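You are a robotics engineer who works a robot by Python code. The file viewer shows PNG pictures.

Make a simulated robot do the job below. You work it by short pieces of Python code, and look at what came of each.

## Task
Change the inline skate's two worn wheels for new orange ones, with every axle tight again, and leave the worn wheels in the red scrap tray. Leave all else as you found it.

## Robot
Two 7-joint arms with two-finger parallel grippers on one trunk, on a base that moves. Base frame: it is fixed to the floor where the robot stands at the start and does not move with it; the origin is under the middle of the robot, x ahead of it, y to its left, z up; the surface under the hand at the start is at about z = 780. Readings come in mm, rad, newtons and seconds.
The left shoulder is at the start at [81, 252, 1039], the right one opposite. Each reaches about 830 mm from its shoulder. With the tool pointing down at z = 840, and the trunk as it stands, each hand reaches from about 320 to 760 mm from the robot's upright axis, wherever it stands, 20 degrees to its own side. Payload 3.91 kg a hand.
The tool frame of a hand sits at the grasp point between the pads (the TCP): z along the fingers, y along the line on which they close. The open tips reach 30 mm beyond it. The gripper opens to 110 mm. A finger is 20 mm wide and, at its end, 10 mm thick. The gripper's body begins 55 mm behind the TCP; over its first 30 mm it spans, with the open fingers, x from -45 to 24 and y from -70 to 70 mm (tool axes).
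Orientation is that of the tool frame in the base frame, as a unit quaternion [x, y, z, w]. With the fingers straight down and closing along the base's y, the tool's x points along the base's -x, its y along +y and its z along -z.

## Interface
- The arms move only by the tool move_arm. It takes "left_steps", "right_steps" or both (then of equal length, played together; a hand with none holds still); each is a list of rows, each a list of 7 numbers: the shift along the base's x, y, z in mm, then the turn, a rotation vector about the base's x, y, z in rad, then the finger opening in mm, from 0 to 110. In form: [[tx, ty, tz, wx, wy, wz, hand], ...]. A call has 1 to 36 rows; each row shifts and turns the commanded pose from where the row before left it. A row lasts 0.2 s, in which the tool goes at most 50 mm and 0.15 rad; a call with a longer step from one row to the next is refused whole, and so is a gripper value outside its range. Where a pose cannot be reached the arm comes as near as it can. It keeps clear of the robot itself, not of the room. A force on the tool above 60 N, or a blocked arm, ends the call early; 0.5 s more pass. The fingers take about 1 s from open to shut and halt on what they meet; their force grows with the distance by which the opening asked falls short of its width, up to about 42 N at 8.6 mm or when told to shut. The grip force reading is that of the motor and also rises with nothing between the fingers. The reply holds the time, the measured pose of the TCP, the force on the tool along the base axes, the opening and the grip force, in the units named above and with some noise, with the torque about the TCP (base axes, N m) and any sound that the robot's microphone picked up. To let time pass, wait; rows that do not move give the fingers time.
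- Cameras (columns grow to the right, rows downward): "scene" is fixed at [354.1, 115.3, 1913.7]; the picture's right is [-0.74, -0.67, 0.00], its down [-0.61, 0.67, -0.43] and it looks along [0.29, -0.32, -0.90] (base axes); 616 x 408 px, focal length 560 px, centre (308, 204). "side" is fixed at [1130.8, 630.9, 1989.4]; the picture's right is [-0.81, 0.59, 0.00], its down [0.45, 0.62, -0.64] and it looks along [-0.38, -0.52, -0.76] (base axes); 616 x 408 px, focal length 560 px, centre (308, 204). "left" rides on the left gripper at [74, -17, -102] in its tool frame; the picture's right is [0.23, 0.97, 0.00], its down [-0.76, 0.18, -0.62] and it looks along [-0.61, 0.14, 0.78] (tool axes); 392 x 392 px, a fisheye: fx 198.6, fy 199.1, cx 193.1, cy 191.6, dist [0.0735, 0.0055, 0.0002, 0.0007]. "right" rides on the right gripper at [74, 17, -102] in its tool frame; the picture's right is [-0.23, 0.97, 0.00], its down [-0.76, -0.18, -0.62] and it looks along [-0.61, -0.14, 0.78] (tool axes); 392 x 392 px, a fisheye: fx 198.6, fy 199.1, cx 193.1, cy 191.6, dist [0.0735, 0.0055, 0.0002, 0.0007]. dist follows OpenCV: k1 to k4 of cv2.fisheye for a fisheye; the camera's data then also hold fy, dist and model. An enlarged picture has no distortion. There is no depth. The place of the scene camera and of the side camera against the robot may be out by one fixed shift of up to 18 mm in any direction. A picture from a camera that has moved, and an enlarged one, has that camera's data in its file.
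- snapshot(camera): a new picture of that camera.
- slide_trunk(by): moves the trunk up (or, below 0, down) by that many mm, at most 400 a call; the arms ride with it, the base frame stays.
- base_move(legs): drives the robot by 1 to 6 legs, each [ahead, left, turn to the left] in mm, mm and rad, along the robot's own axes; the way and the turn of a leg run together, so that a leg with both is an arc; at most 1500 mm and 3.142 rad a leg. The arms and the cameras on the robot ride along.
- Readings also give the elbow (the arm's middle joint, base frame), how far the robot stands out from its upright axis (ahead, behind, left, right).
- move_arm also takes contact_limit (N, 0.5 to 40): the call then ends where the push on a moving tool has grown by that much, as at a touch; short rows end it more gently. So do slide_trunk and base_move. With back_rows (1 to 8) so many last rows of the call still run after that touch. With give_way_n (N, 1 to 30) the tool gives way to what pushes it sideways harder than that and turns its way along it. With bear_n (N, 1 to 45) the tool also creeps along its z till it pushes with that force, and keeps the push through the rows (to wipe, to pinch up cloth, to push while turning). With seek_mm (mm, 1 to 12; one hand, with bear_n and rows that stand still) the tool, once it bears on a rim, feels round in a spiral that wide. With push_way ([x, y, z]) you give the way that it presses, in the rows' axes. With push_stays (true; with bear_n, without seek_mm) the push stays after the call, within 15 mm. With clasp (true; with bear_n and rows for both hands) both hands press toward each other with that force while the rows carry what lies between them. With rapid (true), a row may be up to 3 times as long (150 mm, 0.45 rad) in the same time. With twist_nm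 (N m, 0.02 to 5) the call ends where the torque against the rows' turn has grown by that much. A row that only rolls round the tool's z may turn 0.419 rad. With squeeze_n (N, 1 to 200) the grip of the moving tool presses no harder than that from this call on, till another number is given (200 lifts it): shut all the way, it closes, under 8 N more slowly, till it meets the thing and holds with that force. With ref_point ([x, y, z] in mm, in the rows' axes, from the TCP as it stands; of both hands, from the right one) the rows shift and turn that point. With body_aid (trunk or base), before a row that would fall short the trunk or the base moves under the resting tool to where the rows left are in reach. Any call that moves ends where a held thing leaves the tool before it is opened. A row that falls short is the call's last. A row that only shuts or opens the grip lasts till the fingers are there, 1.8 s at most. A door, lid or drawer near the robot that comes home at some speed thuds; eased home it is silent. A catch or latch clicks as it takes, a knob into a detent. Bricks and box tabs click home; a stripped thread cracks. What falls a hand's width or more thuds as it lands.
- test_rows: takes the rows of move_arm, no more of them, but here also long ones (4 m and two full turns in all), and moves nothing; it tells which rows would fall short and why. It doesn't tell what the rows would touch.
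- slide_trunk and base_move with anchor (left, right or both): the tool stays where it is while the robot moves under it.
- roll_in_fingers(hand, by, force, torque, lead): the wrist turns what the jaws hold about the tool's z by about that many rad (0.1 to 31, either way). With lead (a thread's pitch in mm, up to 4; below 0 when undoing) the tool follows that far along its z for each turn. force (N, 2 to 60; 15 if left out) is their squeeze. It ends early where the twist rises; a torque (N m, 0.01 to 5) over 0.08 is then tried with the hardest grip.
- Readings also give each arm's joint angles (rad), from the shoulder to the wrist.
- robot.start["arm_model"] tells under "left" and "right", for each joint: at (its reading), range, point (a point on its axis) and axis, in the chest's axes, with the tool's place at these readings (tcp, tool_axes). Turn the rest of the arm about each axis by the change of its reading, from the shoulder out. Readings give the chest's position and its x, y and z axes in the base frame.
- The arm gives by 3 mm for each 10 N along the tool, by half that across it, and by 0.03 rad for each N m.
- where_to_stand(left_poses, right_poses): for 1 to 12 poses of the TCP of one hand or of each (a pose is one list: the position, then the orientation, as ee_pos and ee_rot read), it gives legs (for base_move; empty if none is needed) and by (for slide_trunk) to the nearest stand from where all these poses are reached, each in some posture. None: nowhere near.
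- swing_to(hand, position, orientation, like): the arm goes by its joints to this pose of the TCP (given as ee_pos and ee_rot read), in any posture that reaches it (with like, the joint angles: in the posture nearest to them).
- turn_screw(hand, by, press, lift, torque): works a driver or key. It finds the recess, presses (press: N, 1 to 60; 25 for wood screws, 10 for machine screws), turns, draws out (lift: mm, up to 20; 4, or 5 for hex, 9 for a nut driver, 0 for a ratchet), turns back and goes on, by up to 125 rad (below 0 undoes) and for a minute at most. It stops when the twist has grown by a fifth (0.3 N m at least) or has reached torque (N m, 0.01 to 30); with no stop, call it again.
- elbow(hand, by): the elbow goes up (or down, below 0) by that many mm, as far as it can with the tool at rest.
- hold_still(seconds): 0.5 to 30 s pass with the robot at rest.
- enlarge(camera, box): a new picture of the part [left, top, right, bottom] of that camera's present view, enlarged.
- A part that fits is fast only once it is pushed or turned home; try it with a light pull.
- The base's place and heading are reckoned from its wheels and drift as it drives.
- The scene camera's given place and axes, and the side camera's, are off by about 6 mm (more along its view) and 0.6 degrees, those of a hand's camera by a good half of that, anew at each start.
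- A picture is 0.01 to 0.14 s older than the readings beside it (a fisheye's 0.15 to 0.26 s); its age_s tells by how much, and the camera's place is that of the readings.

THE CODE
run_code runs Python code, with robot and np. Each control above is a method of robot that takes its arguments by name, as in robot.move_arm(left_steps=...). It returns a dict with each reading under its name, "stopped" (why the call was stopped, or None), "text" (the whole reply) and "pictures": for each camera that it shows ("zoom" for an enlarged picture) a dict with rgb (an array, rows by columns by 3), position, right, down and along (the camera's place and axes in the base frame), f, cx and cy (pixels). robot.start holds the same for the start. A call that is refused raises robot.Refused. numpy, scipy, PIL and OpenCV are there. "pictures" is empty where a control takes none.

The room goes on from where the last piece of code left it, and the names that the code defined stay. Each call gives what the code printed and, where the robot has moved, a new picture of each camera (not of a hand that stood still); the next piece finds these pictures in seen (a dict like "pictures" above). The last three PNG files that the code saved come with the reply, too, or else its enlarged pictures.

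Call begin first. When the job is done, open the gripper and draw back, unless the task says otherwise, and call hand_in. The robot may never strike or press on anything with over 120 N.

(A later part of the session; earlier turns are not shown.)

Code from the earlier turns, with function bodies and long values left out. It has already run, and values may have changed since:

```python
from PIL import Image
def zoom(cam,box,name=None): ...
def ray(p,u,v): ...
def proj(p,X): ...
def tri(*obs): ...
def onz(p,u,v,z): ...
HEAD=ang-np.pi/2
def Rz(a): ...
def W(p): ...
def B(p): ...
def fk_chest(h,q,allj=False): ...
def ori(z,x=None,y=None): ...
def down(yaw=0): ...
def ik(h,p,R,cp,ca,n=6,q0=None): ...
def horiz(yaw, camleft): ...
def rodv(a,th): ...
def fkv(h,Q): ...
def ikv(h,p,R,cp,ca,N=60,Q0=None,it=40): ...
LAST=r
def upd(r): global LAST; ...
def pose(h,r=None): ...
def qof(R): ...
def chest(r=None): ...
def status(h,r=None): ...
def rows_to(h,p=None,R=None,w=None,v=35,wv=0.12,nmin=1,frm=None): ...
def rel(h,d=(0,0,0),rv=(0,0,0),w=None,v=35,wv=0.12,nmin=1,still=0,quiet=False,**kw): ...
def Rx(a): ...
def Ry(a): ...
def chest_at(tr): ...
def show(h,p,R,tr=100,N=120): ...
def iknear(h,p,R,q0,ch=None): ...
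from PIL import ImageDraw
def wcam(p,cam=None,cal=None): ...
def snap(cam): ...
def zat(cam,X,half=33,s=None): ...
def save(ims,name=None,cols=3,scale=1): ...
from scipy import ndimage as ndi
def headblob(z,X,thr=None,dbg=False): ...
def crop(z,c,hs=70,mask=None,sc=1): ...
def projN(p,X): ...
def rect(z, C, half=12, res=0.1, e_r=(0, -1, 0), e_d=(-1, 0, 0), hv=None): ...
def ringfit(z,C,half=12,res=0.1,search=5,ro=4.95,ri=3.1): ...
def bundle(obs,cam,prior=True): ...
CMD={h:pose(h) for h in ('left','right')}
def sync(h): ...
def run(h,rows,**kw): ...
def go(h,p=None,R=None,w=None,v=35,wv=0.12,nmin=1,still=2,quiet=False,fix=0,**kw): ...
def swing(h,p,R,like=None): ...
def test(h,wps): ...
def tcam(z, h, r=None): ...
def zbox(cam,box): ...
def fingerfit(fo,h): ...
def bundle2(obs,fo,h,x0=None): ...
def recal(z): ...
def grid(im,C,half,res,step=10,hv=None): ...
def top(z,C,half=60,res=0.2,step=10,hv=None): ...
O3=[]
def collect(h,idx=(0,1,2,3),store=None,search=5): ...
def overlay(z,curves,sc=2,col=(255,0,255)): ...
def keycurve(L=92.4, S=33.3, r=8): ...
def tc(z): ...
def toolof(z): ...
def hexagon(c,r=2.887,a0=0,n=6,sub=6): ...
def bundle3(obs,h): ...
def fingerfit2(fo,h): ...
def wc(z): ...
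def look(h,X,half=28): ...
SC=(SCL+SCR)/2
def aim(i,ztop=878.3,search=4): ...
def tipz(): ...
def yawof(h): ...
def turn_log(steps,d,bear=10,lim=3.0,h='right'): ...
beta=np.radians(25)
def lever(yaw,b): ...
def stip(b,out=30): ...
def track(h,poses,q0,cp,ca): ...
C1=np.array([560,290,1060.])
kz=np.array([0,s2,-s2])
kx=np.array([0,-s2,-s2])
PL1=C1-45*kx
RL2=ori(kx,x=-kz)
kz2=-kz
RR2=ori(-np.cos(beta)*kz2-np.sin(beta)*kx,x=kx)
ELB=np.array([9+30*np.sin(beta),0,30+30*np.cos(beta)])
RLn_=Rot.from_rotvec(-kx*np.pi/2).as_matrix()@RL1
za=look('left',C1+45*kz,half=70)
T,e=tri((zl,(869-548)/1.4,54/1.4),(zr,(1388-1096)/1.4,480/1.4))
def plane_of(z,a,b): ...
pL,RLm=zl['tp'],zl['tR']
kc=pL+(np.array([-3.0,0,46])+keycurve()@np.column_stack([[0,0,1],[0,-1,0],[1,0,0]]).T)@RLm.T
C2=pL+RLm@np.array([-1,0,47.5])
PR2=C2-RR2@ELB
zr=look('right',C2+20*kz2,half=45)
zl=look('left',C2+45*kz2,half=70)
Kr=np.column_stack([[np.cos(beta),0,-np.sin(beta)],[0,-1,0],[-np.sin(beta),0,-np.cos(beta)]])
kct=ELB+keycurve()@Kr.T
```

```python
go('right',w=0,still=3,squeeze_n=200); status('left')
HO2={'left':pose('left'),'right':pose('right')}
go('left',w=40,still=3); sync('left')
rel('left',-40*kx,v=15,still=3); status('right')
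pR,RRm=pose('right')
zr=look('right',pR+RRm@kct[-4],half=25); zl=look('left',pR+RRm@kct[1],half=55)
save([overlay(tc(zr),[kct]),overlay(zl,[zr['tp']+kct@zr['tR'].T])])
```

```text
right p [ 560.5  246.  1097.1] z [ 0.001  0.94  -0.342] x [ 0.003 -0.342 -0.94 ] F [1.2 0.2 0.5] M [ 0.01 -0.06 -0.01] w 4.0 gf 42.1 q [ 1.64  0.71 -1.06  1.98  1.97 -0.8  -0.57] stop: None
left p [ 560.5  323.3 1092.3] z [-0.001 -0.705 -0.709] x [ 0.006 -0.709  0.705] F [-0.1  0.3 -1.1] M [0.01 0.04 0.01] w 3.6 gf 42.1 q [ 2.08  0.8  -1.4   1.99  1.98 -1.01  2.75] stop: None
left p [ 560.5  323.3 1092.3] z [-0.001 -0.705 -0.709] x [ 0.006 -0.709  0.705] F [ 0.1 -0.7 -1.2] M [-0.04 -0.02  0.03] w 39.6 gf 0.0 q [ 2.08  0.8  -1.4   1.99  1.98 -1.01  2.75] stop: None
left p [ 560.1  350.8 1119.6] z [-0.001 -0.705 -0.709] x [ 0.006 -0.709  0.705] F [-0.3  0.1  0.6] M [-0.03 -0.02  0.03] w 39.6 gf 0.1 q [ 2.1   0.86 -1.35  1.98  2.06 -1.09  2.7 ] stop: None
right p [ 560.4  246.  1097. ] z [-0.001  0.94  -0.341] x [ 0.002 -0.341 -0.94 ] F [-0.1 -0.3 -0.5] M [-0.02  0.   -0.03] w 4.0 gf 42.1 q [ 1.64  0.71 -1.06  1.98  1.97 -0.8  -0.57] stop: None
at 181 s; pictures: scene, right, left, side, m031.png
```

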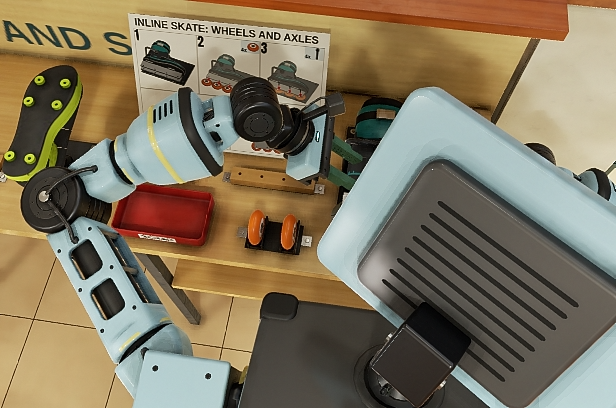

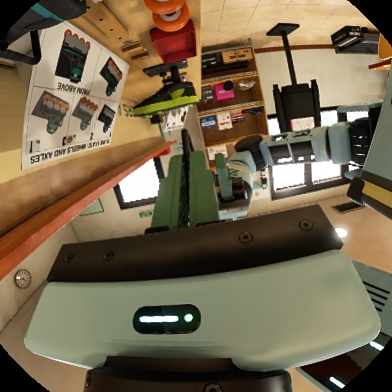

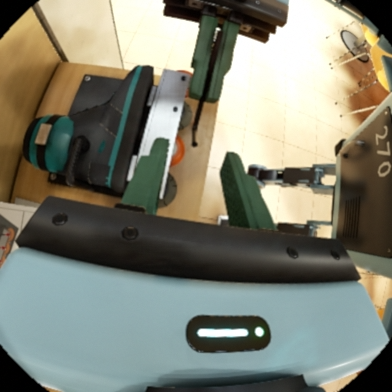

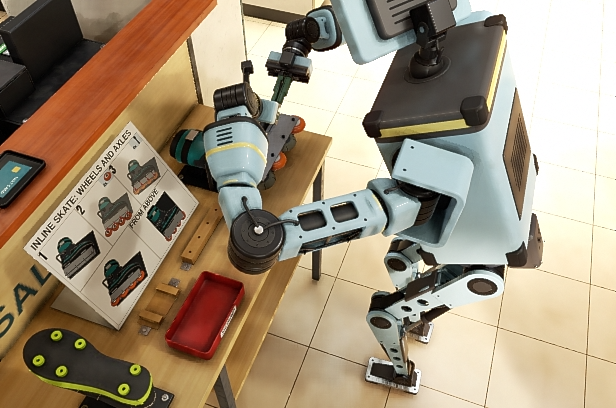

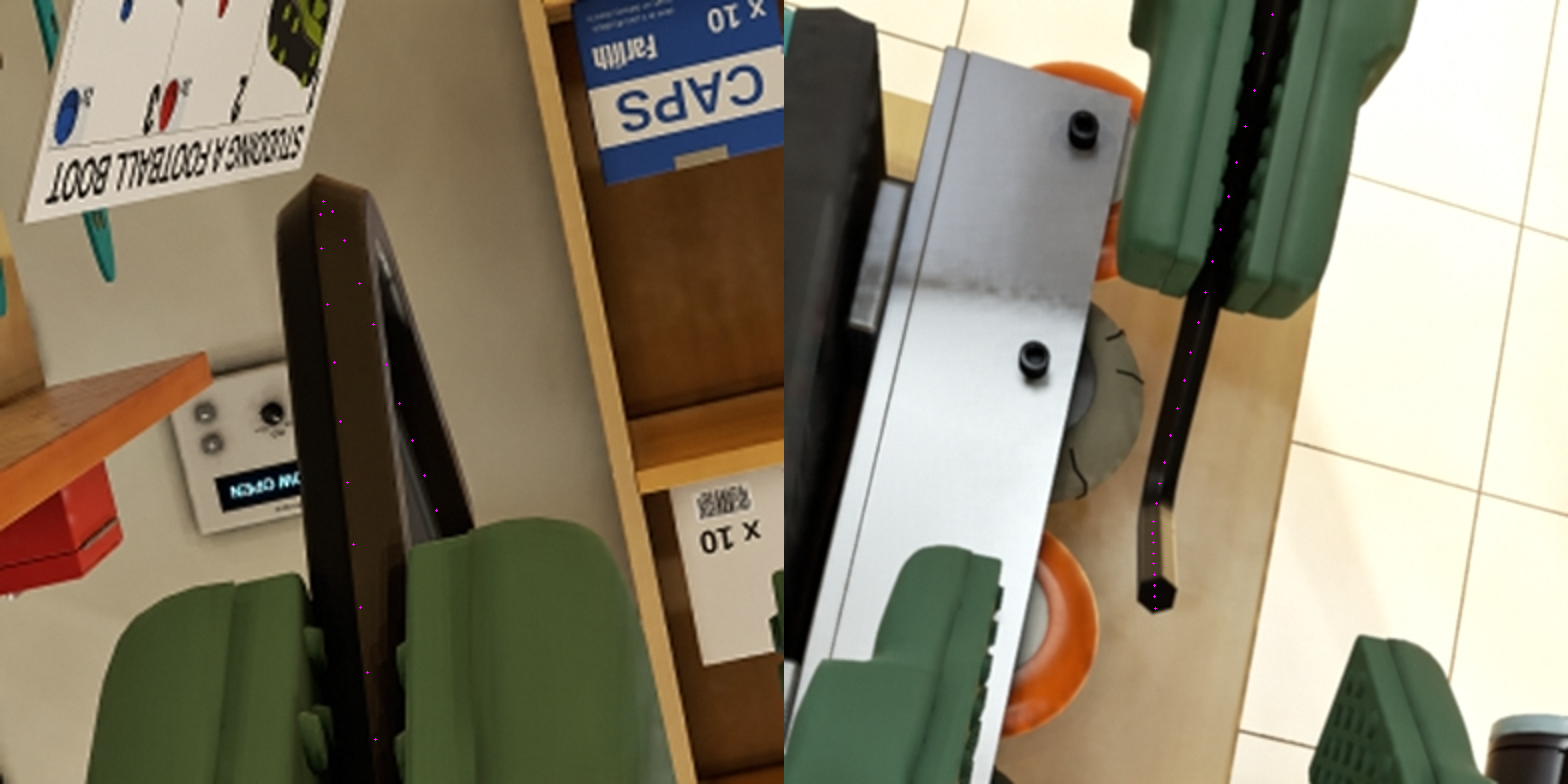

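```python
go('left',[580,480,1080],down(0))
sync('right'); go('right',[540,60,1080],RR2)
r=upd(robot.base_move(legs=[[-80,0,0]])); sync('left'); sync('right'); print(W(list(r['robot x, y, heading'][:2])+[0]),r['robot x, y, heading'][2]-HEAD,r['stopped'])
go('left',[590,330,960],down(0),still=3)
def meas(h,i,ztop=878.3,search=5):
    z=look(h,SC[i],half=28); X,uv,im,sc=ringfit(z,np.r_[SC[i][:2],ztop],half=search+6,search=search); print(i,X.round(2),(X-SC[i]).round(2),'%.2f'%sc); return X,im,z
ims=[]
M0=[meas('left',i) for i in (0,1)]
save([m[1] for m in M0])
```

```text
left p [ 578.6  479.4 1079.7] z [-0.005  0.006 -1.   ] x [-1.     0.006  0.006] F [ 0.5 -0.7 -0.2] M [-0.01  0.03  0.01] w 39.6 gf 0.1 q [ 2.14  0.81 -1.37  1.88  1.75 -1.83  1.13] stop: None
right p [ 541.4   58.6 1080.5] z [ 0.002  0.94  -0.341] x [ 0.002 -0.341 -0.94 ] F [-0.6 -0.2 -0.7] M [-0.    0.01  0.  ] w 4.0 gf 42.2 q [ 1.41  1.17 -0.82  1.98  2.42 -1.06 -1.05] stop: None
[ 25.291 274.169   0.   ] -0.02466565621128136 None
left p [589.9 329.7 959.2] z [-0.005  0.004 -1.   ] x [-1.     0.005  0.005] F [-0.7 -0.3  0. ] M [-0.06 -0.03  0.01] w 39.6 gf 0.2 q [ 2.    0.31 -1.52  1.36  1.54 -1.61  1.08] stop: None
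0 [591.54 329.36 878.3 ] [ 1.48 -0.95  0.  ] 0.94
1 [589.22 248.96 878.3 ] [ 1.45 -1.38  0.  ] 0.95
at 190 s; pictures: scene, right, left, side, m032.png
```

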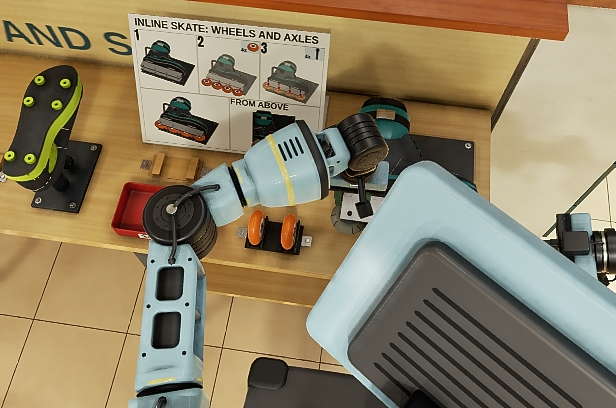

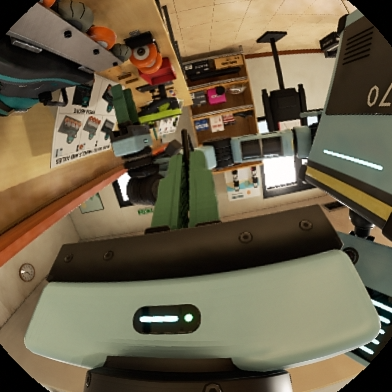

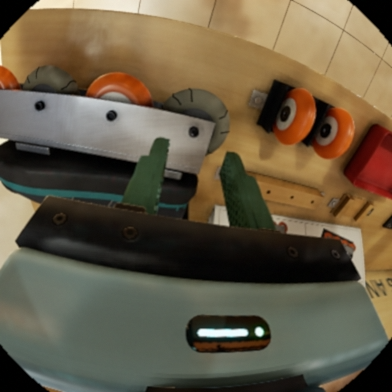

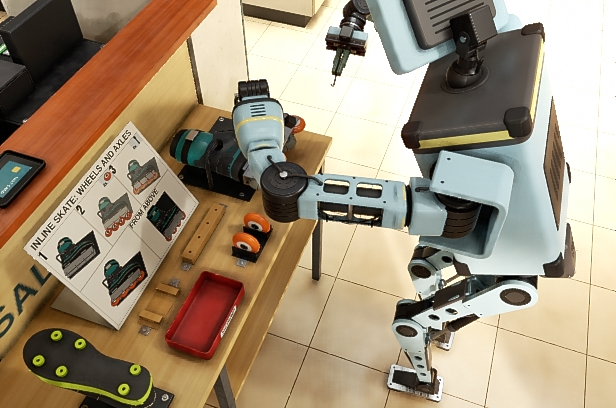

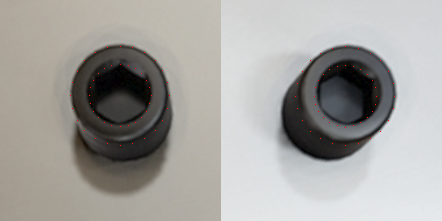

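```python
SC[:,:2]+=[1.0,-0.6]
go('left',[600,500,960],down(0),w=100)
STIP=ELB+32*np.array([-np.cos(beta),0,np.sin(beta)])
R=lever(np.radians(30),beta); p=np.array([520,150,1040.])
a=iknear('right',p,R,[1.7,0.7,-1.6,2.0,0.1,-1.1,-1.7]); print(a)
try: swing('right',p,R,a[1])
except robot.Refused as e: print(e)
R=lever(0.04,beta)
test('right',[(SC[0]+[0,0,40]-R@STIP,R)]+[(SC[0]-lever(y,beta)@STIP,lever(y,beta)) for y in (0.04,0.3,0.6,0.9,1.1)])
```

```text
left p [602.7 501.8 959.1] z [-0.004 -0.002 -1.   ] x [-1.    -0.003  0.004] F [-0.8 -0.5  0.1] M [0.01 0.   0.02] w 100.0 gf 0.1 q [ 2.    0.7  -1.52  1.5   1.55 -1.61  0.83] stop: None
(np.float64(0.13451109198687172), array([ 1.83 ,  0.92 , -1.454,  2.379,  0.461, -1.004, -1.954]), array([ 296.656, -235.317, 1105.554]))
right p [ 519.8  149.3 1039.7] z [ 0.785  0.453 -0.423] x [0.363 0.216 0.906] F [0.  0.4 0.2] M [0.01 0.01 0.  ] w 4.0 gf 41.5 q [ 1.8   0.92 -1.41  2.38  0.47 -1.01 -1.98] stop: None
every row is in reach
at 195 s; pictures: scene, right, left, side
```

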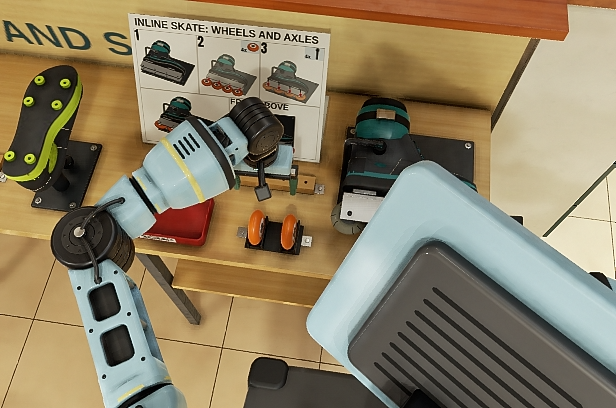

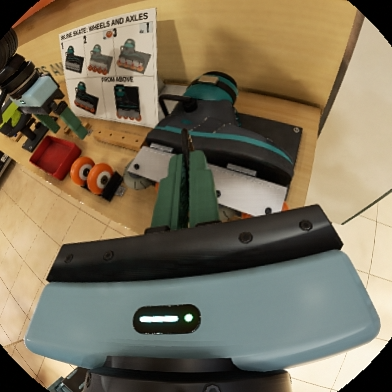

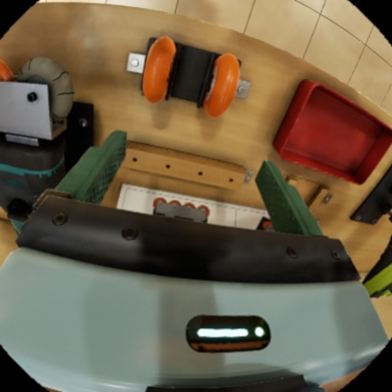

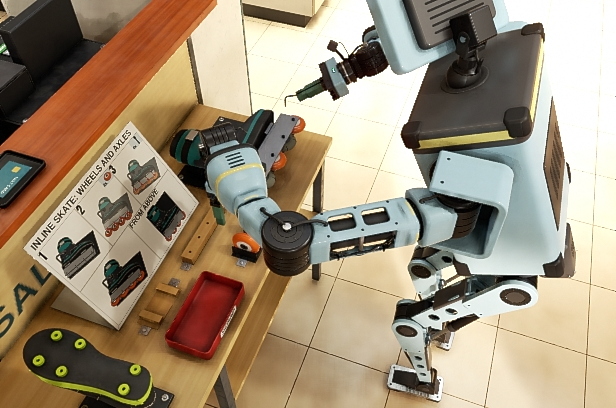

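```python
RV=Rx(-np.radians(60))@down(0); PV=np.array([630,440,945.])
test('left',[([620,470,960],RV),(PV,RV)])
go('left',[620,470,960],RV,still=0,quiet=True); go('left',PV,RV)
R=lever(0.04,beta)
go('right',SC[0]+[0,0,70]-R@STIP,R,still=0,quiet=True)
go('right',SC[0]+[0,0,20]-R@STIP,R,v=20,still=3,fix=1)
zr=look('right',SC[0]+[0,0,25],half=35); zl=look('left',SC[0]+[-15,0,25],half=40)
kct=ELB+keycurve(S=32)@Kr.T
def circ(c,r,n=36): return np.array([[c[0]+r*np.cos(t),c[1]+r*np.sin(t),c[2]] for t in np.linspace(0,2*np.pi,n)])
save([overlay(zr,[zr['tp']+kct@zr['tR'].T,circ(SC[0],4.85)]),overlay(zl,[zr['tp']+kct@zr['tR'].T,circ(SC[0],4.85)])])
```

```text
every row is in reach
left p [631.7 440.1 943.4] z [-0.003 -0.866 -0.501] x [-1.     0.004 -0.001] F [0.1 0.2 1. ] M [-0.    0.05  0.03] w 100.0 gf 0.0 q [ 1.57  0.72 -1.11  1.23  2.2  -1.2   0.26] stop: None
right p [530.9 327.  935.4] z [ 0.907  0.037 -0.419] x [0.419 0.017 0.908] F [-0.1  0.1 -0.4] M [ 0.02 -0.04  0.01] w 4.0 gf 41.9 q [ 1.63  0.08 -1.62  1.86  0.03 -1.72 -1.54] stop: None
at 203 s; pictures: scene, right, left, side, m033.png
```

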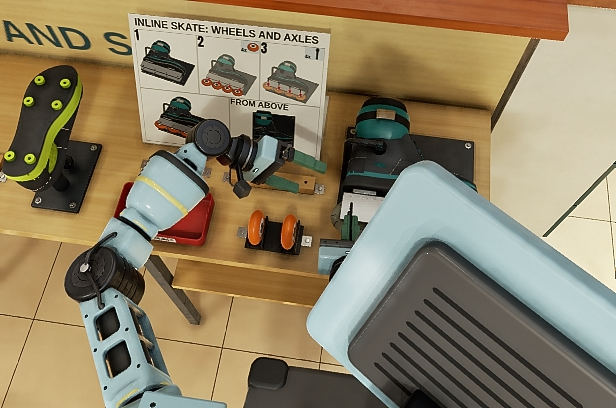

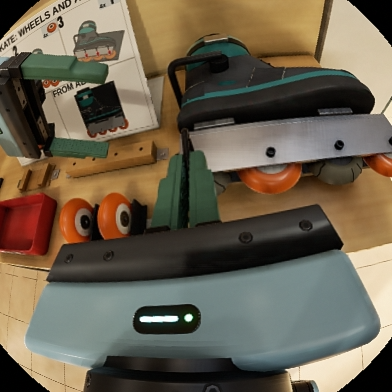

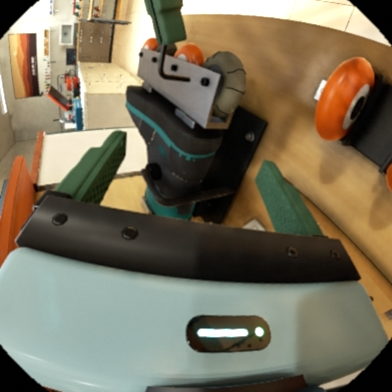

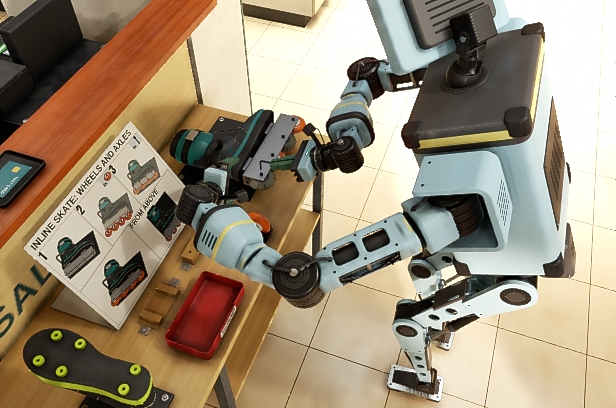

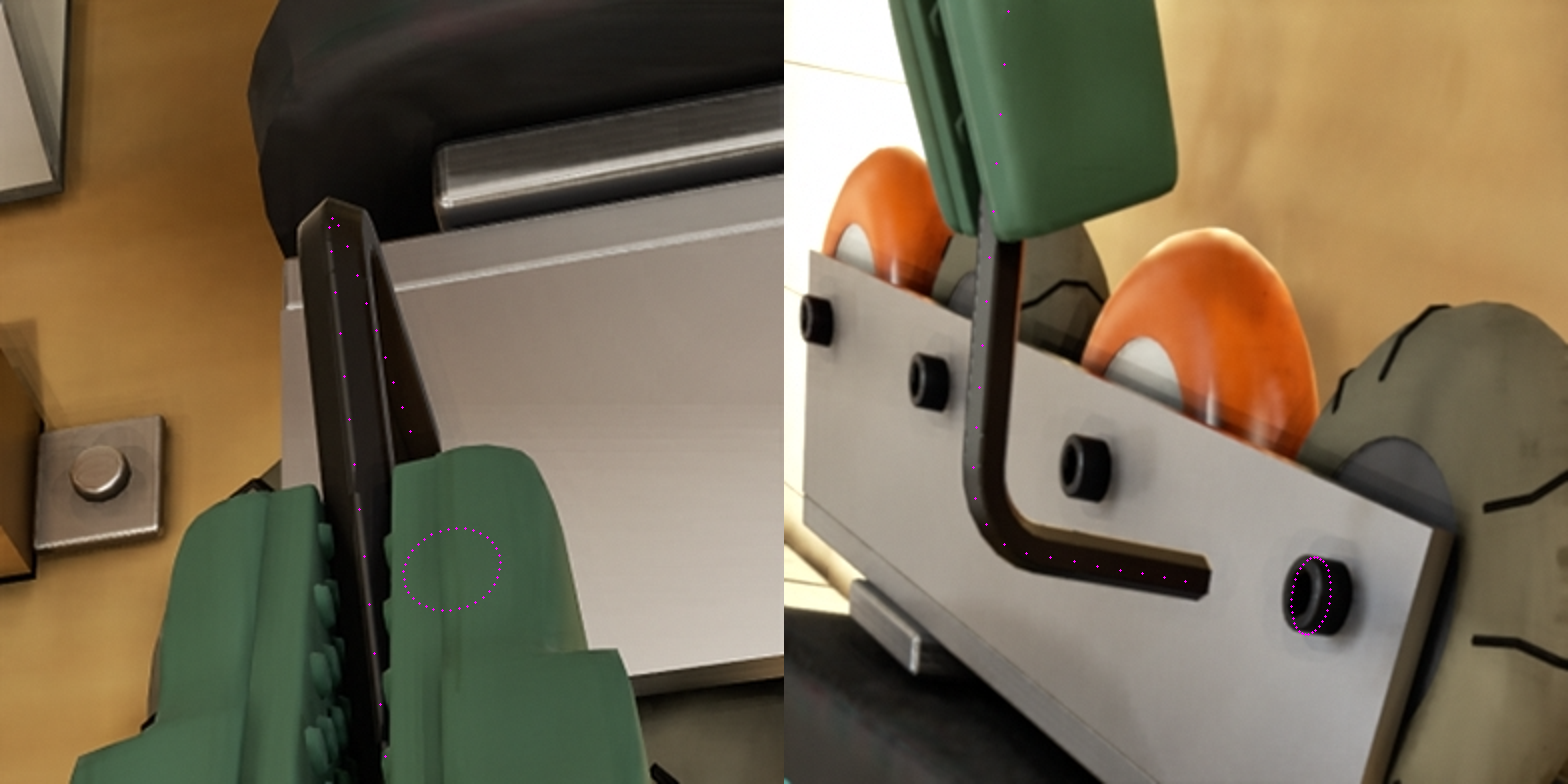

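```python
DSC=np.array([2.35,80.0,0.]); SC=np.array([SC[0]-k*DSC for k in range(4)])
def register(h,idx,ztop=878.3,verbose=True):
    A=np.zeros((3,3));b=np.zeros(3);ims=[];z0=None
    for i in idx:
        z=look(h,SC[i],half=28)
        if z0 is None: z0=z
        z.update({k:z0[k] for k in ('position','right','down','along','tp','tR')})
        X,uv,im,sc=ringfit(z,SC[i],half=11,search=5); ims.append(im)
        if sc<0.4: print('weak',i,sc); continue
        o,d=ray(z,*uv); M=np.eye(3)-np.outer(d,d); A+=M; b+=M@(o-SC[i])
    t=np.linalg.solve(A+np.diag([0,0,0.002]),b)
    if verbose: print('shift',t.round(2))
    return t,z0,ims
t,z0,ims=register('right',(1,2,3)); tip=z0['tp']+z0['tR']@STIP; print('tip',tip,'err',SC[0]+t-tip)
def sideview(z,C,half=14,res=0.05):
    d=np.array(C,float)-z['position']; d[2]=0; d/=np.linalg.norm(d); er=np.cross(d,[0,0,1])
    I=Image.fromarray(np.clip(rect(z,C,half,res,e_r=er,e_d=(0,0,-1)).astype(float)**0.75*255**0.25,0,255).astype(np.uint8)); dr=ImageDraw.Draw(I); n=I.width
    for k in range(-int(half),int(half)+1):
        u=(k+half)/res; dr.line([(u,0),(u,10 if k%5==0 else 4)],fill=(255,0,0)); dr.line([(u,n),(u,n-(10 if k%5==0 else 4))],fill=(255,0,0)); dr.line([(0,u),(10 if k%5==0 else 4,u)],fill=(255,0,0))
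    return I,er
def sidemeas(z,C,heights,half=14,res=0.05):
    d=np.array(C,float)-z['position']; d[2]=0; d/=np.linalg.norm(d); er=np.cross(d,[0,0,1])
    g=rect(z,C,half,res,e_r=er,e_d=(0,0,-1)).astype(float).mean(2); out=[]
    for hh in heights:
        v=int((half-hh)/res); row=ndi.gaussian_filter1d(g[v-5:v+6].mean(0),2); gr=np.gradient(row); c=len(row)//2
        lo,hi=c-int(8/res),c+int(8/res); a=lo+np.argmin(gr[lo:c+20]); b=c-20+np.argmax(gr[c-20:hi])
        out.append(((a+b)/2*res-half,(b-a)*res))
    return np.array(out),er
e=SC[0]+t-tip
rel('right',[e[0],e[1],-13],v=6,still=3)
t,z0,ims=register('right',(1,2,3)); tip=z0['tp']+z0['tR']@STIP; print('tip',tip,'err',SC[0]+t-tip)
zl=look('left',SC[0]+[0,0,3],half=22); I,er=sideview(zl,SC[0]+[0,0,3]); print(sidemeas(zl,SC[0]+[0,0,3],[-5,10]))
save([I]+ims[:2])
```

```text
shift [0.63 0.3  1.21]
tip [591.943 329.369 899.057] err [ -0.25    0.642 -19.55 ]
right p [531.2 327.8 924. ] z [ 0.907  0.037 -0.419] x [0.419 0.017 0.908] F [-0.  -0.4 -0.7] M [-0.01  0.04  0.03] w 4.0 gf 42.3 q [ 1.61  0.08 -1.64  1.84  0.01 -1.7  -1.53] stop: None
weak 3 0.1427558050998437
shift [1.13 0.23 2.55]
tip [592.269 330.304 887.642] err [-0.069 -0.363 -6.795]
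(array([[0.15 , 9.7  ],
       [0.075, 5.45 ]]), array([-0.99, -0.14,  0.  ]))
at 204 s; pictures: scene, right, side, m034.png
```

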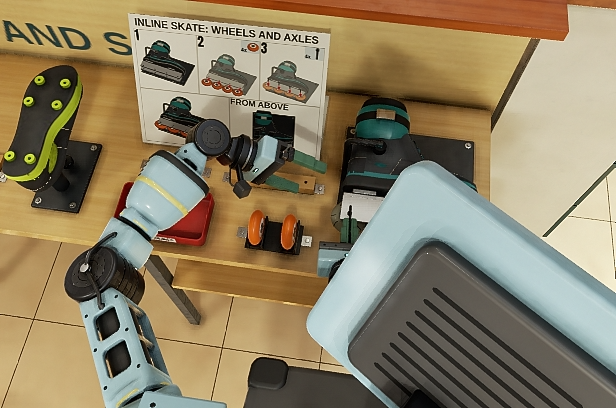

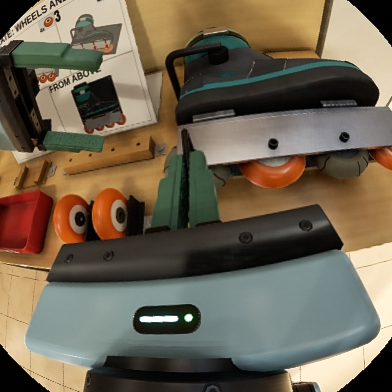

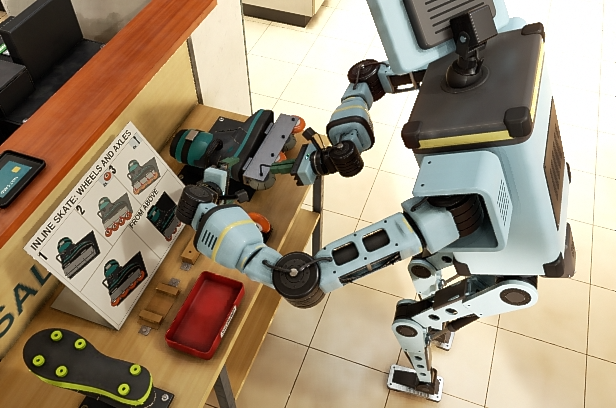

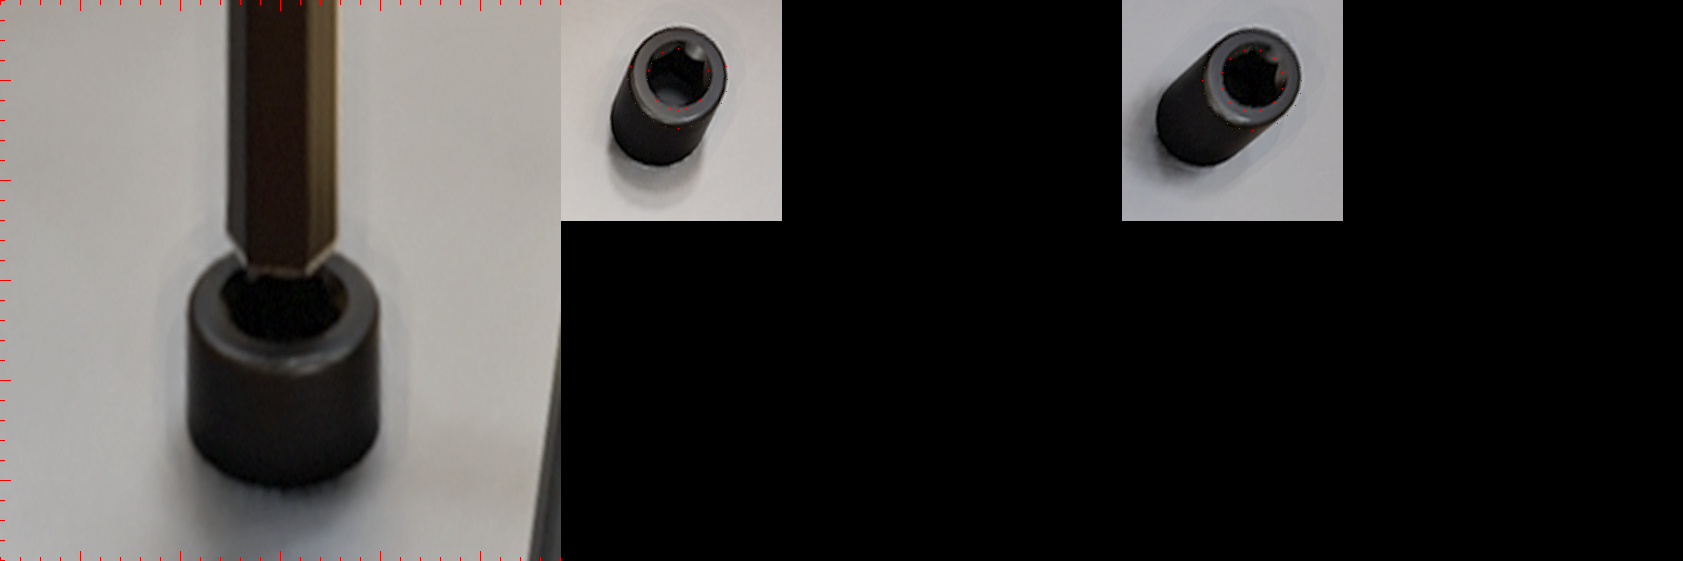

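```python
def stipw(): p,R=pose('right'); return p+R@STIP
def lyaw(): R=pose('right')[1]; return np.arctan2(-R[0,1],R[1,1]) if R[1,1]>0 else np.arctan2(R[0,1],-R[1,1])
rel('right',[0,-0.2,-8],v=0.7,still=0,contact_limit=4); print(stipw(),lyaw())
zl=look('left',SC[0]+[0,0,3],half=22); I,er=sideview(zl,SC[0]+[0,0,3]); print(sidemeas(zl,SC[0]+[0,0,3],[-5,10]))
zl2=look('left',SC[0]+[-15,0,15],half=40)
save([I,zl2])
```

```text
right p [530.8 326.8 913.9] z [ 0.909  0.041 -0.415] x [0.414 0.015 0.91 ] F [0.8 2.5 2.1] M [ 0.08 -0.16  0.09] w 4.0 gf 42.3 q [ 1.6   0.09 -1.65  1.84 -0.01 -1.69 -1.52] stop: None
[592.026 329.596 877.916] 0.043774703422599474
(array([[0.275, 9.65 ],
       [0.275, 5.45 ]]), array([-0.99 , -0.141,  0.   ]))
at 207 s; pictures: scene, right, side, m035.png
```

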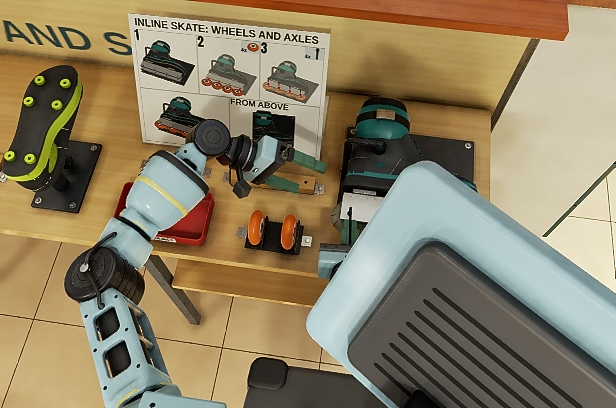

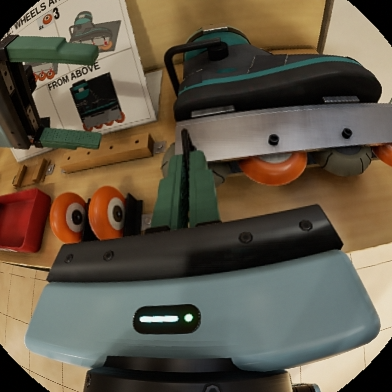

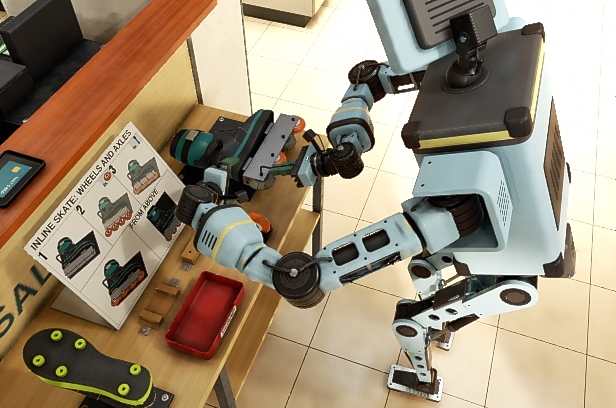

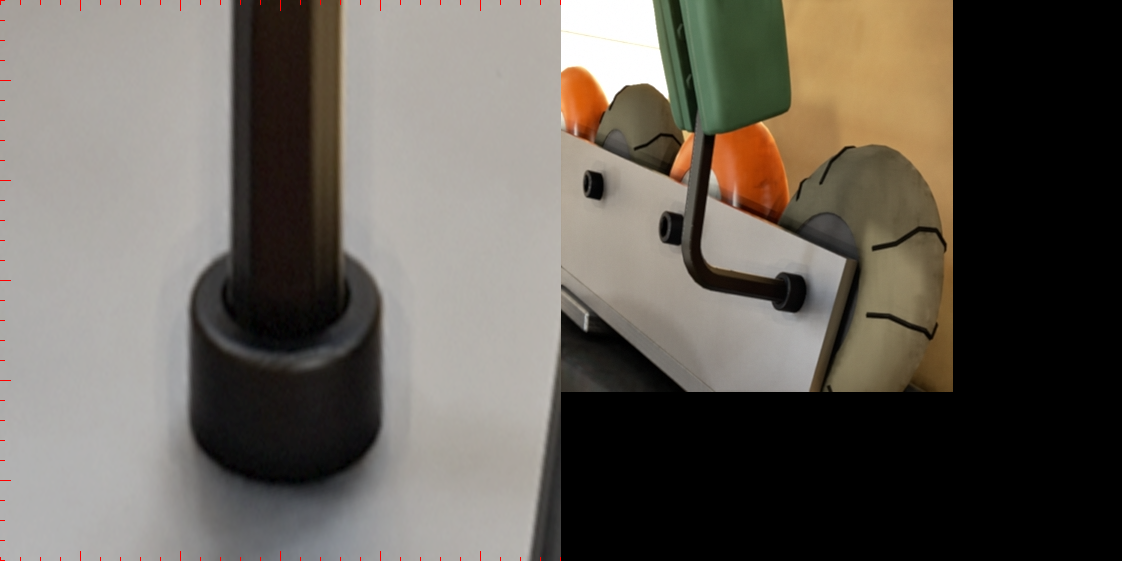

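```python
def wrench():
    F=W(LAST['right_force']); M=W(LAST['right_moment']); p,R=pose('right'); return F,M+np.cross(-(R@STIP),F)/1000
def key_step(dth,press=5,gain=0.1,wv=0.04,still=3,**kw):
    F,M=wrench(); p,R=CMD['right']; tip=p+R@STIP
    d=np.r_[np.clip(gain*F[:2],-1,1),np.clip(0.15*(F[2]-press),-0.6,0.6)]
    n=max(1,int(np.ceil(abs(dth)/wv))); rows=[]; p0,R0=p,R
    for k in range(1,n+1):
        R1=Rz(dth*k/n)@R; p1=tip+d*k/n-R1@STIP
        rows.append(list(map(float,np.r_[B(p1-p0),0,0,dth/n,0]))); p0=p1
    r=run('right',rows+[[0,0,0,0,0,0,0]]*still,**kw)
    F,M=wrench()
    print('yaw %.3f T %.2f'%(lyaw(),M[2]),'Mxy',M[:2].round(2),'F',F.round(1),'tip',stipw().round(1),'w',r['right_width'])
    return M[2],r
LOG=[]
T,r=key_step(0)
for k in range(10):
    T,r=key_step(0.025); LOG.append((lyaw(),T))
    if abs(T)>1.3 or r['right_width']>5.5 or r['stopped']: break
zl2=look('left',SC[0]+[-15,0,15],half=40); zr=look('right',SC[0]+[0,0,25],half=35); save([zl2,zr],scale=1.5)
```

```text
yaw 0.042 T -0.08 Mxy [-0.07 -0.02] F [0.2 2.2 3. ] tip [592.  329.7 877.9] w 4.0
yaw 0.064 T -0.00 Mxy [0.03 0.07] F [0.1 0.7 5.1] tip [591.5 330.1 879. ] w 4.0
yaw 0.083 T -0.16 Mxy [-0.07  0.08] F [0.4 2.2 4.2] tip [591.3 330.2 878.4] w 4.0
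yaw 0.105 T -0.39 Mxy [-0.03  0.26] F [0.6 2.5 4.5] tip [592.1 330.2 878.9] w 4.0
yaw 0.129 T -0.40 Mxy [-0.11  0.38] F [0.5 1.7 5.1] tip [591.9 331.  878.3] w 4.0
yaw 0.152 T -0.46 Mxy [-0.12  0.25] F [-0.4  1.1  5.3] tip [591.8 330.6 879.4] w 4.0
yaw 0.173 T -0.50 Mxy [-0.13  0.35] F [0.  1.4 5.2] tip [592.2 331.2 879.4] w 4.0
yaw 0.200 T -0.44 Mxy [-0.02  0.37] F [-0.6  0.3  5.5] tip [591.6 329.9 878.9] w 4.0
yaw 0.223 T -0.42 Mxy [-0.07  0.22] F [-0.2  0.5  2.7] tip [592.2 330.7 879.6] w 4.0
yaw 0.247 T -0.46 Mxy [-0.16  0.27] F [-0.2  1.2  4.5] tip [591.1 331.1 879.4] w 4.0
yaw 0.269 T -0.33 Mxy [-0.05  0.3 ] F [-1.1 -0.8  4.9] tip [591.6 330.2 879.4] w 4.0
at 217 s; pictures: scene, right, side, m036.png
```

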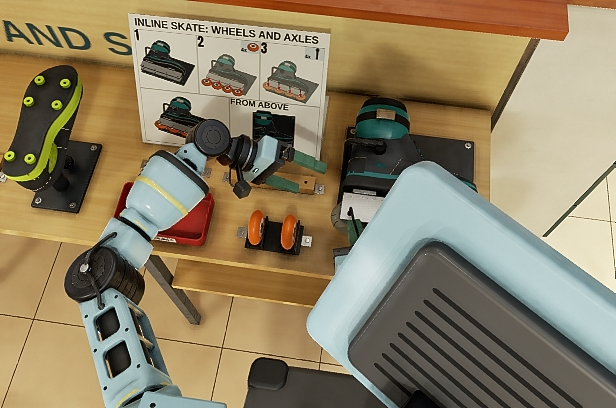

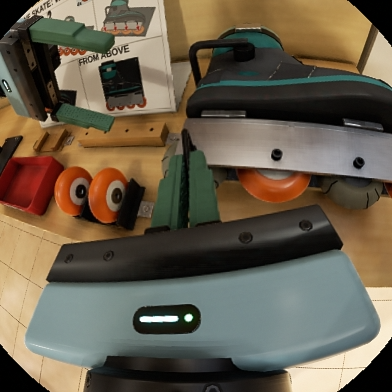

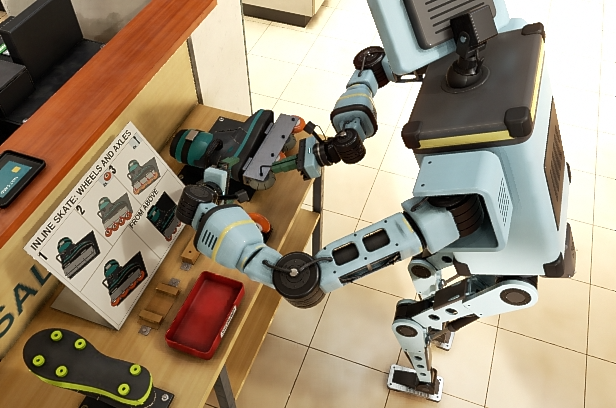

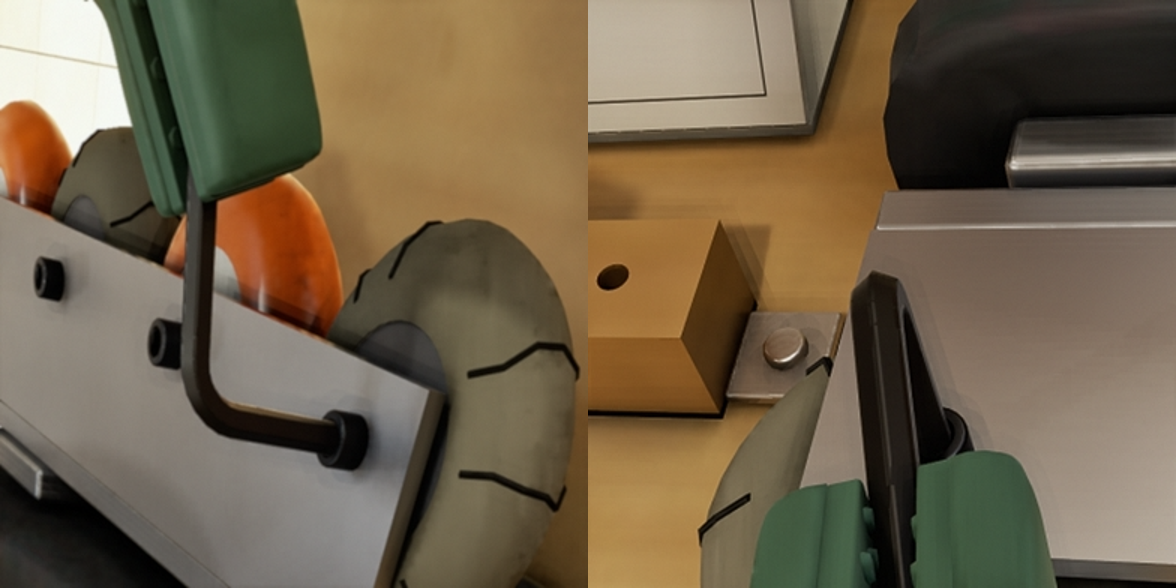

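```python
for k in range(11):
    T,r=key_step(0.08,press=4); LOG.append((lyaw(),T))
    if abs(T)>1.3 or r['right_width']>5.5 or r['stopped']: break
zl2=look('left',SC[0]+[-15,0,15],half=40); zr=look('right',SC[0]+[0,0,25],half=35); save([zl2,zr],scale=1.5)
```

```text
yaw 0.355 T -0.34 Mxy [-0.1   0.19] F [-0.6  0.3  4.5] tip [591.7 331.1 879.7] w 4.0
yaw 0.441 T -0.21 Mxy [-0.08  0.22] F [1.1 1.3 4.1] tip [591.7 330.1 879.2] w 4.0
yaw 0.525 T -0.09 Mxy [-0.    0.03] F [-1.7 -1.8  4.4] tip [591.3 331.3 879. ] w 4.0
yaw 0.601 T 0.01 Mxy [ 0.02 -0.03] F [-0.2 -0.1  3.1] tip [591.4 330.3 879.3] w 4.0
yaw 0.687 T -0.03 Mxy [-0.04  0.02] F [-0.7  0.5  3.8] tip [591.3 330.7 878.5] w 4.0
yaw 0.762 T 0.01 Mxy [-0.02  0.03] F [ 0.3 -0.6  3.2] tip [592.2 331.2 879.9] w 4.0
yaw 0.844 T 0.05 Mxy [-0.04  0.05] F [ 0.1 -0.3  5.2] tip [591.  330.1 879.7] w 4.0
yaw 0.927 T 0.02 Mxy [-0.07  0.05] F [0.8 0.8 4.3] tip [591.  331.4 878. ] w 4.0
yaw 1.006 T -0.08 Mxy [-0.02 -0.03] F [-0.5  1.3  3.8] tip [592.1 331.2 878.2] w 4.0
yaw 1.092 T 0.00 Mxy [-0.06  0.01] F [-1.6 -0.8  5. ] tip [590.7 330.8 878.4] w 4.0
yaw 1.173 T 0.04 Mxy [-0.02  0.02] F [-1.1 -1.2  4.7] tip [591.6 331.5 878.6] w 4.0
at 229 s; pictures: scene, right, side, m037.png
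```

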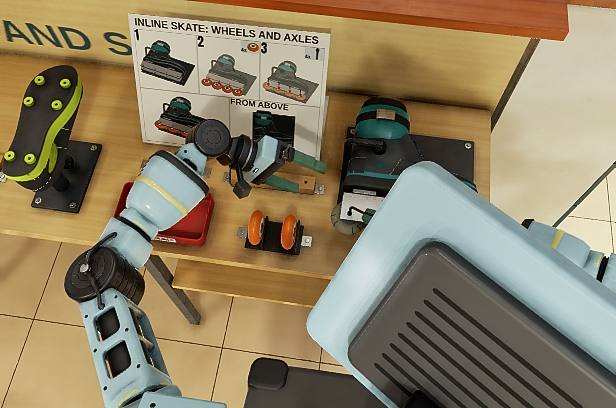

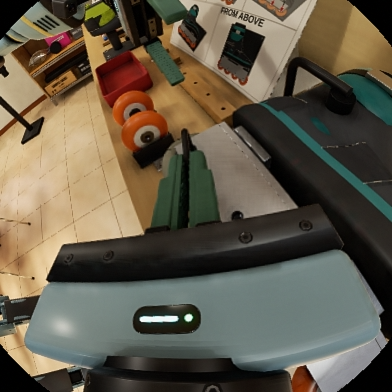

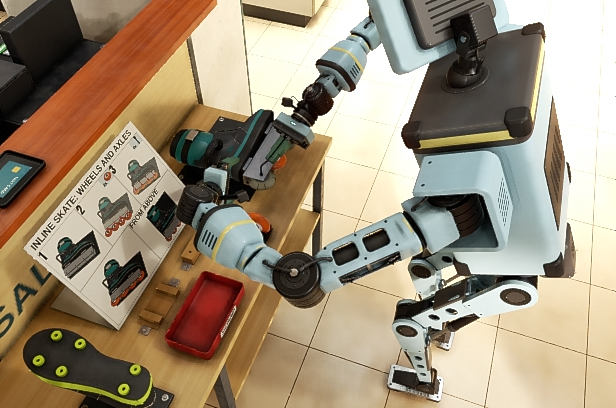

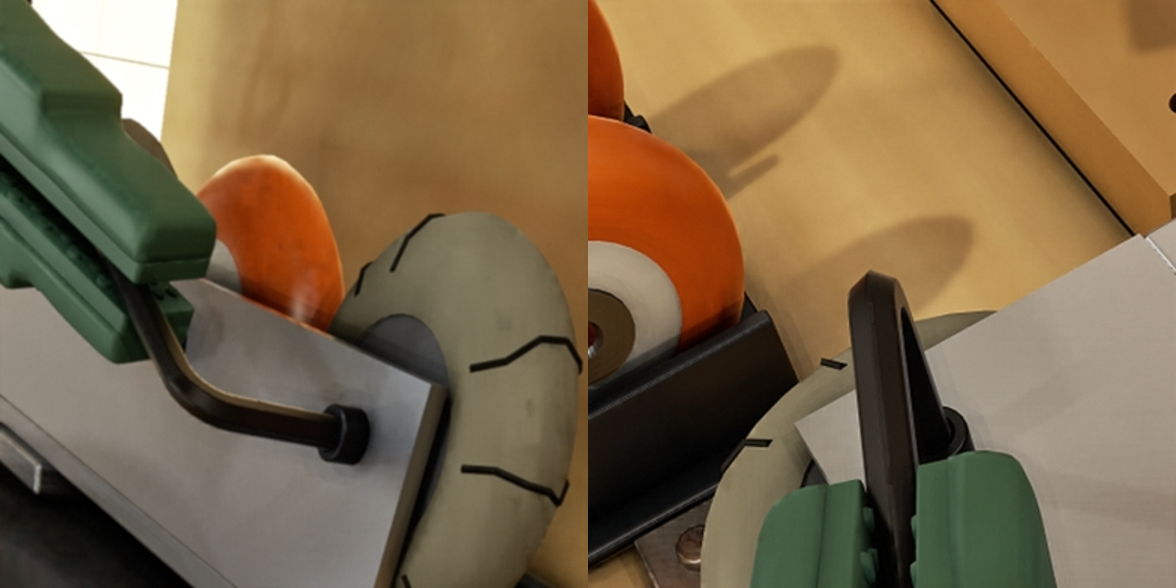

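```python
key_step(0,press=0)
rel('right',[0,0,12],v=2,still=0,contact_limit=8)
rel('right',[0,0,30],still=0)
R=lever(0.04,beta)
go('right',SC[2]+[0,0,45]-R@STIP,R,still=2,quiet=True)
def hexang(z,C):
    # angle of the socket's corners about z (0 = along the bench depth), from the floor/wall edges
    im=rect(z,C,half=5,res=0.025); return im
go('right',SC[2]+[0,0,20]-R@STIP,R,v=20,still=3,fix=1)
t,z0,ims=register('right',(0,1,3)); tip=z0['tp']+z0['tR']@STIP; e=SC[2]+t-tip; print('tip',tip,'err',e)
rel('right',[e[0],e[1]+0.1,e[2]+7],v=6,still=3)
t,z0,ims=register('right',(0,1,3)); tip=z0['tp']+z0['tR']@STIP; e=SC[2]+t-tip; print('tip',tip,'err',e)
zl=look('left',SC[2]+[0,0,3],half=18); I,er=sideview(zl,SC[2]+[0,0,3]); print(sidemeas(zl,SC[2]+[0,0,3],[-5,10]))
i,zz,uv=O3[2]
hx=[Image.fromarray(np.clip(rect(recal(O3[k][1]),onz(recal(O3[k][1]),*O3[k][2],878),half=6,res=0.03).astype(float)**0.6*255**0.4,0,255).astype(np.uint8)) for k in (2,11,6)]
print([O3[k][0] for k in (2,11,6)])
save([I]+hx,cols=4)
```

```text
yaw 1.166 T 0.01 Mxy [-0.01  0.04] F [0.4 0.6 2.8] tip [591.8 331.2 878.3] w 4.0
right p [565.9 274.5 927. ] z [ 0.356  0.834 -0.422] x [0.164 0.389 0.907] F [-0.2 -0.1  0.1] M [-0.04  0.01  0.02] w 4.0 gf 41.9 q [ 2.03  0.54 -2.    1.77  0.24 -0.05 -1.88] stop: None
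right p [566.9 273.4 957.5] z [ 0.354  0.835 -0.422] x [0.165 0.388 0.907] F [-0.2 -0.5 -0.2] M [ 0.04 -0.    0.02] w 4.0 gf 41.7 q [ 2.13  0.54 -2.04  1.8   0.28 -0.05 -1.83] stop: None
right p [524.7 166.4 935.3] z [ 0.906  0.034 -0.422] x [0.422 0.011 0.907] F [ 0.6  0.7 -1. ] M [ 0.01 -0.01  0.02] w 4.0 gf 42.3 q [ 1.78  0.57 -1.78  2.24  0.06 -1.59 -1.4 ] stop: None
shift [0.17 0.21 2.56]
tip [585.634 168.759 898.766] err [  0.903   1.162 -17.906]
right p [525.3 171.  923.8] z [ 0.906  0.034 -0.422] x [0.422 0.011 0.907] F [-0.8  0.3  0. ] M [ 0.01 -0.01 -0.01] w 4.0 gf 41.9 q [ 1.76  0.56 -1.8   2.22  0.04 -1.58 -1.4 ] stop: None
shift [-0.1   2.07  1.58]
tip [586.249 173.385 887.268] err [ 0.02  -1.606 -7.388]
(array([[0.525, 9.65 ],
       [0.7  , 5.5  ]]), array([-0.998, -0.065,  0.   ]))
[2, 1, 2]
at 238 s; pictures: scene, right, side
```

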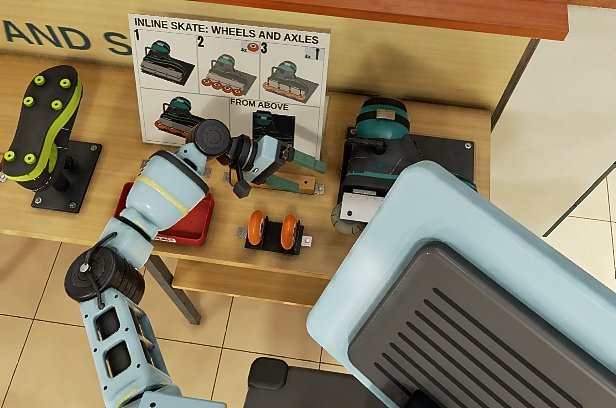

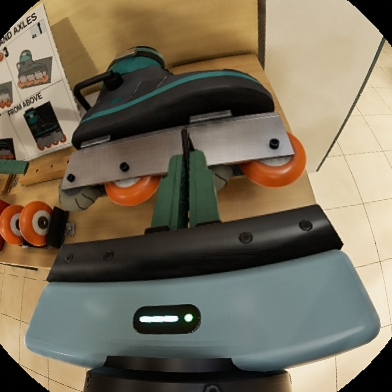

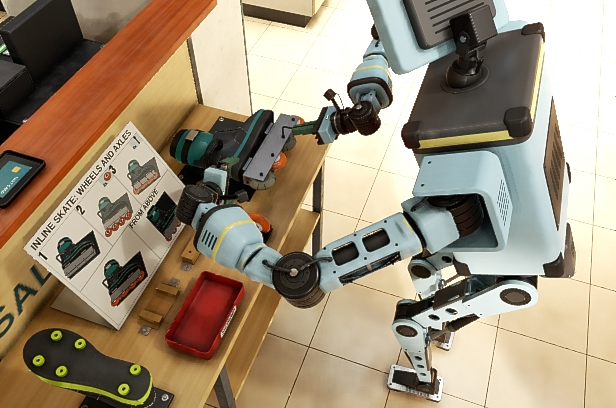

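```python
def center_key(i,idx,gap=7,tol=0.45,n=5):
    for k in range(n):
        t,z0,ims=register('right',idx,verbose=False); tip=z0['tp']+z0['tR']@STIP; e=SC[i]+t-tip+[0,0.1,gap]; print('  err',e.round(2))
        if np.hypot(*e[:2])<tol and abs(e[2])<2: break
        rel('right',e*[0.8,0.8,0.8],v=6,still=3,quiet=True)
    return e
center_key(2,(0,1,3))
zl=look('left',SC[2]+[0,0,3],half=18); I,er=sideview(zl,SC[2]+[0,0,3],res=0.07); print(sidemeas(zl,SC[2]+[0,0,3],[-5,10]))
save([I]+hx,cols=2)
```

```text
err [ 0.23 -1.39 -0.47]
  err [-0.32  0.35 -0.34]
  err [-0.08  0.43  0.64]
(array([[0.675, 9.65 ],
       [0.65 , 5.4  ]]), array([-0.998, -0.065,  0.   ]))
at 240 s; pictures: scene, side, m039.png
```

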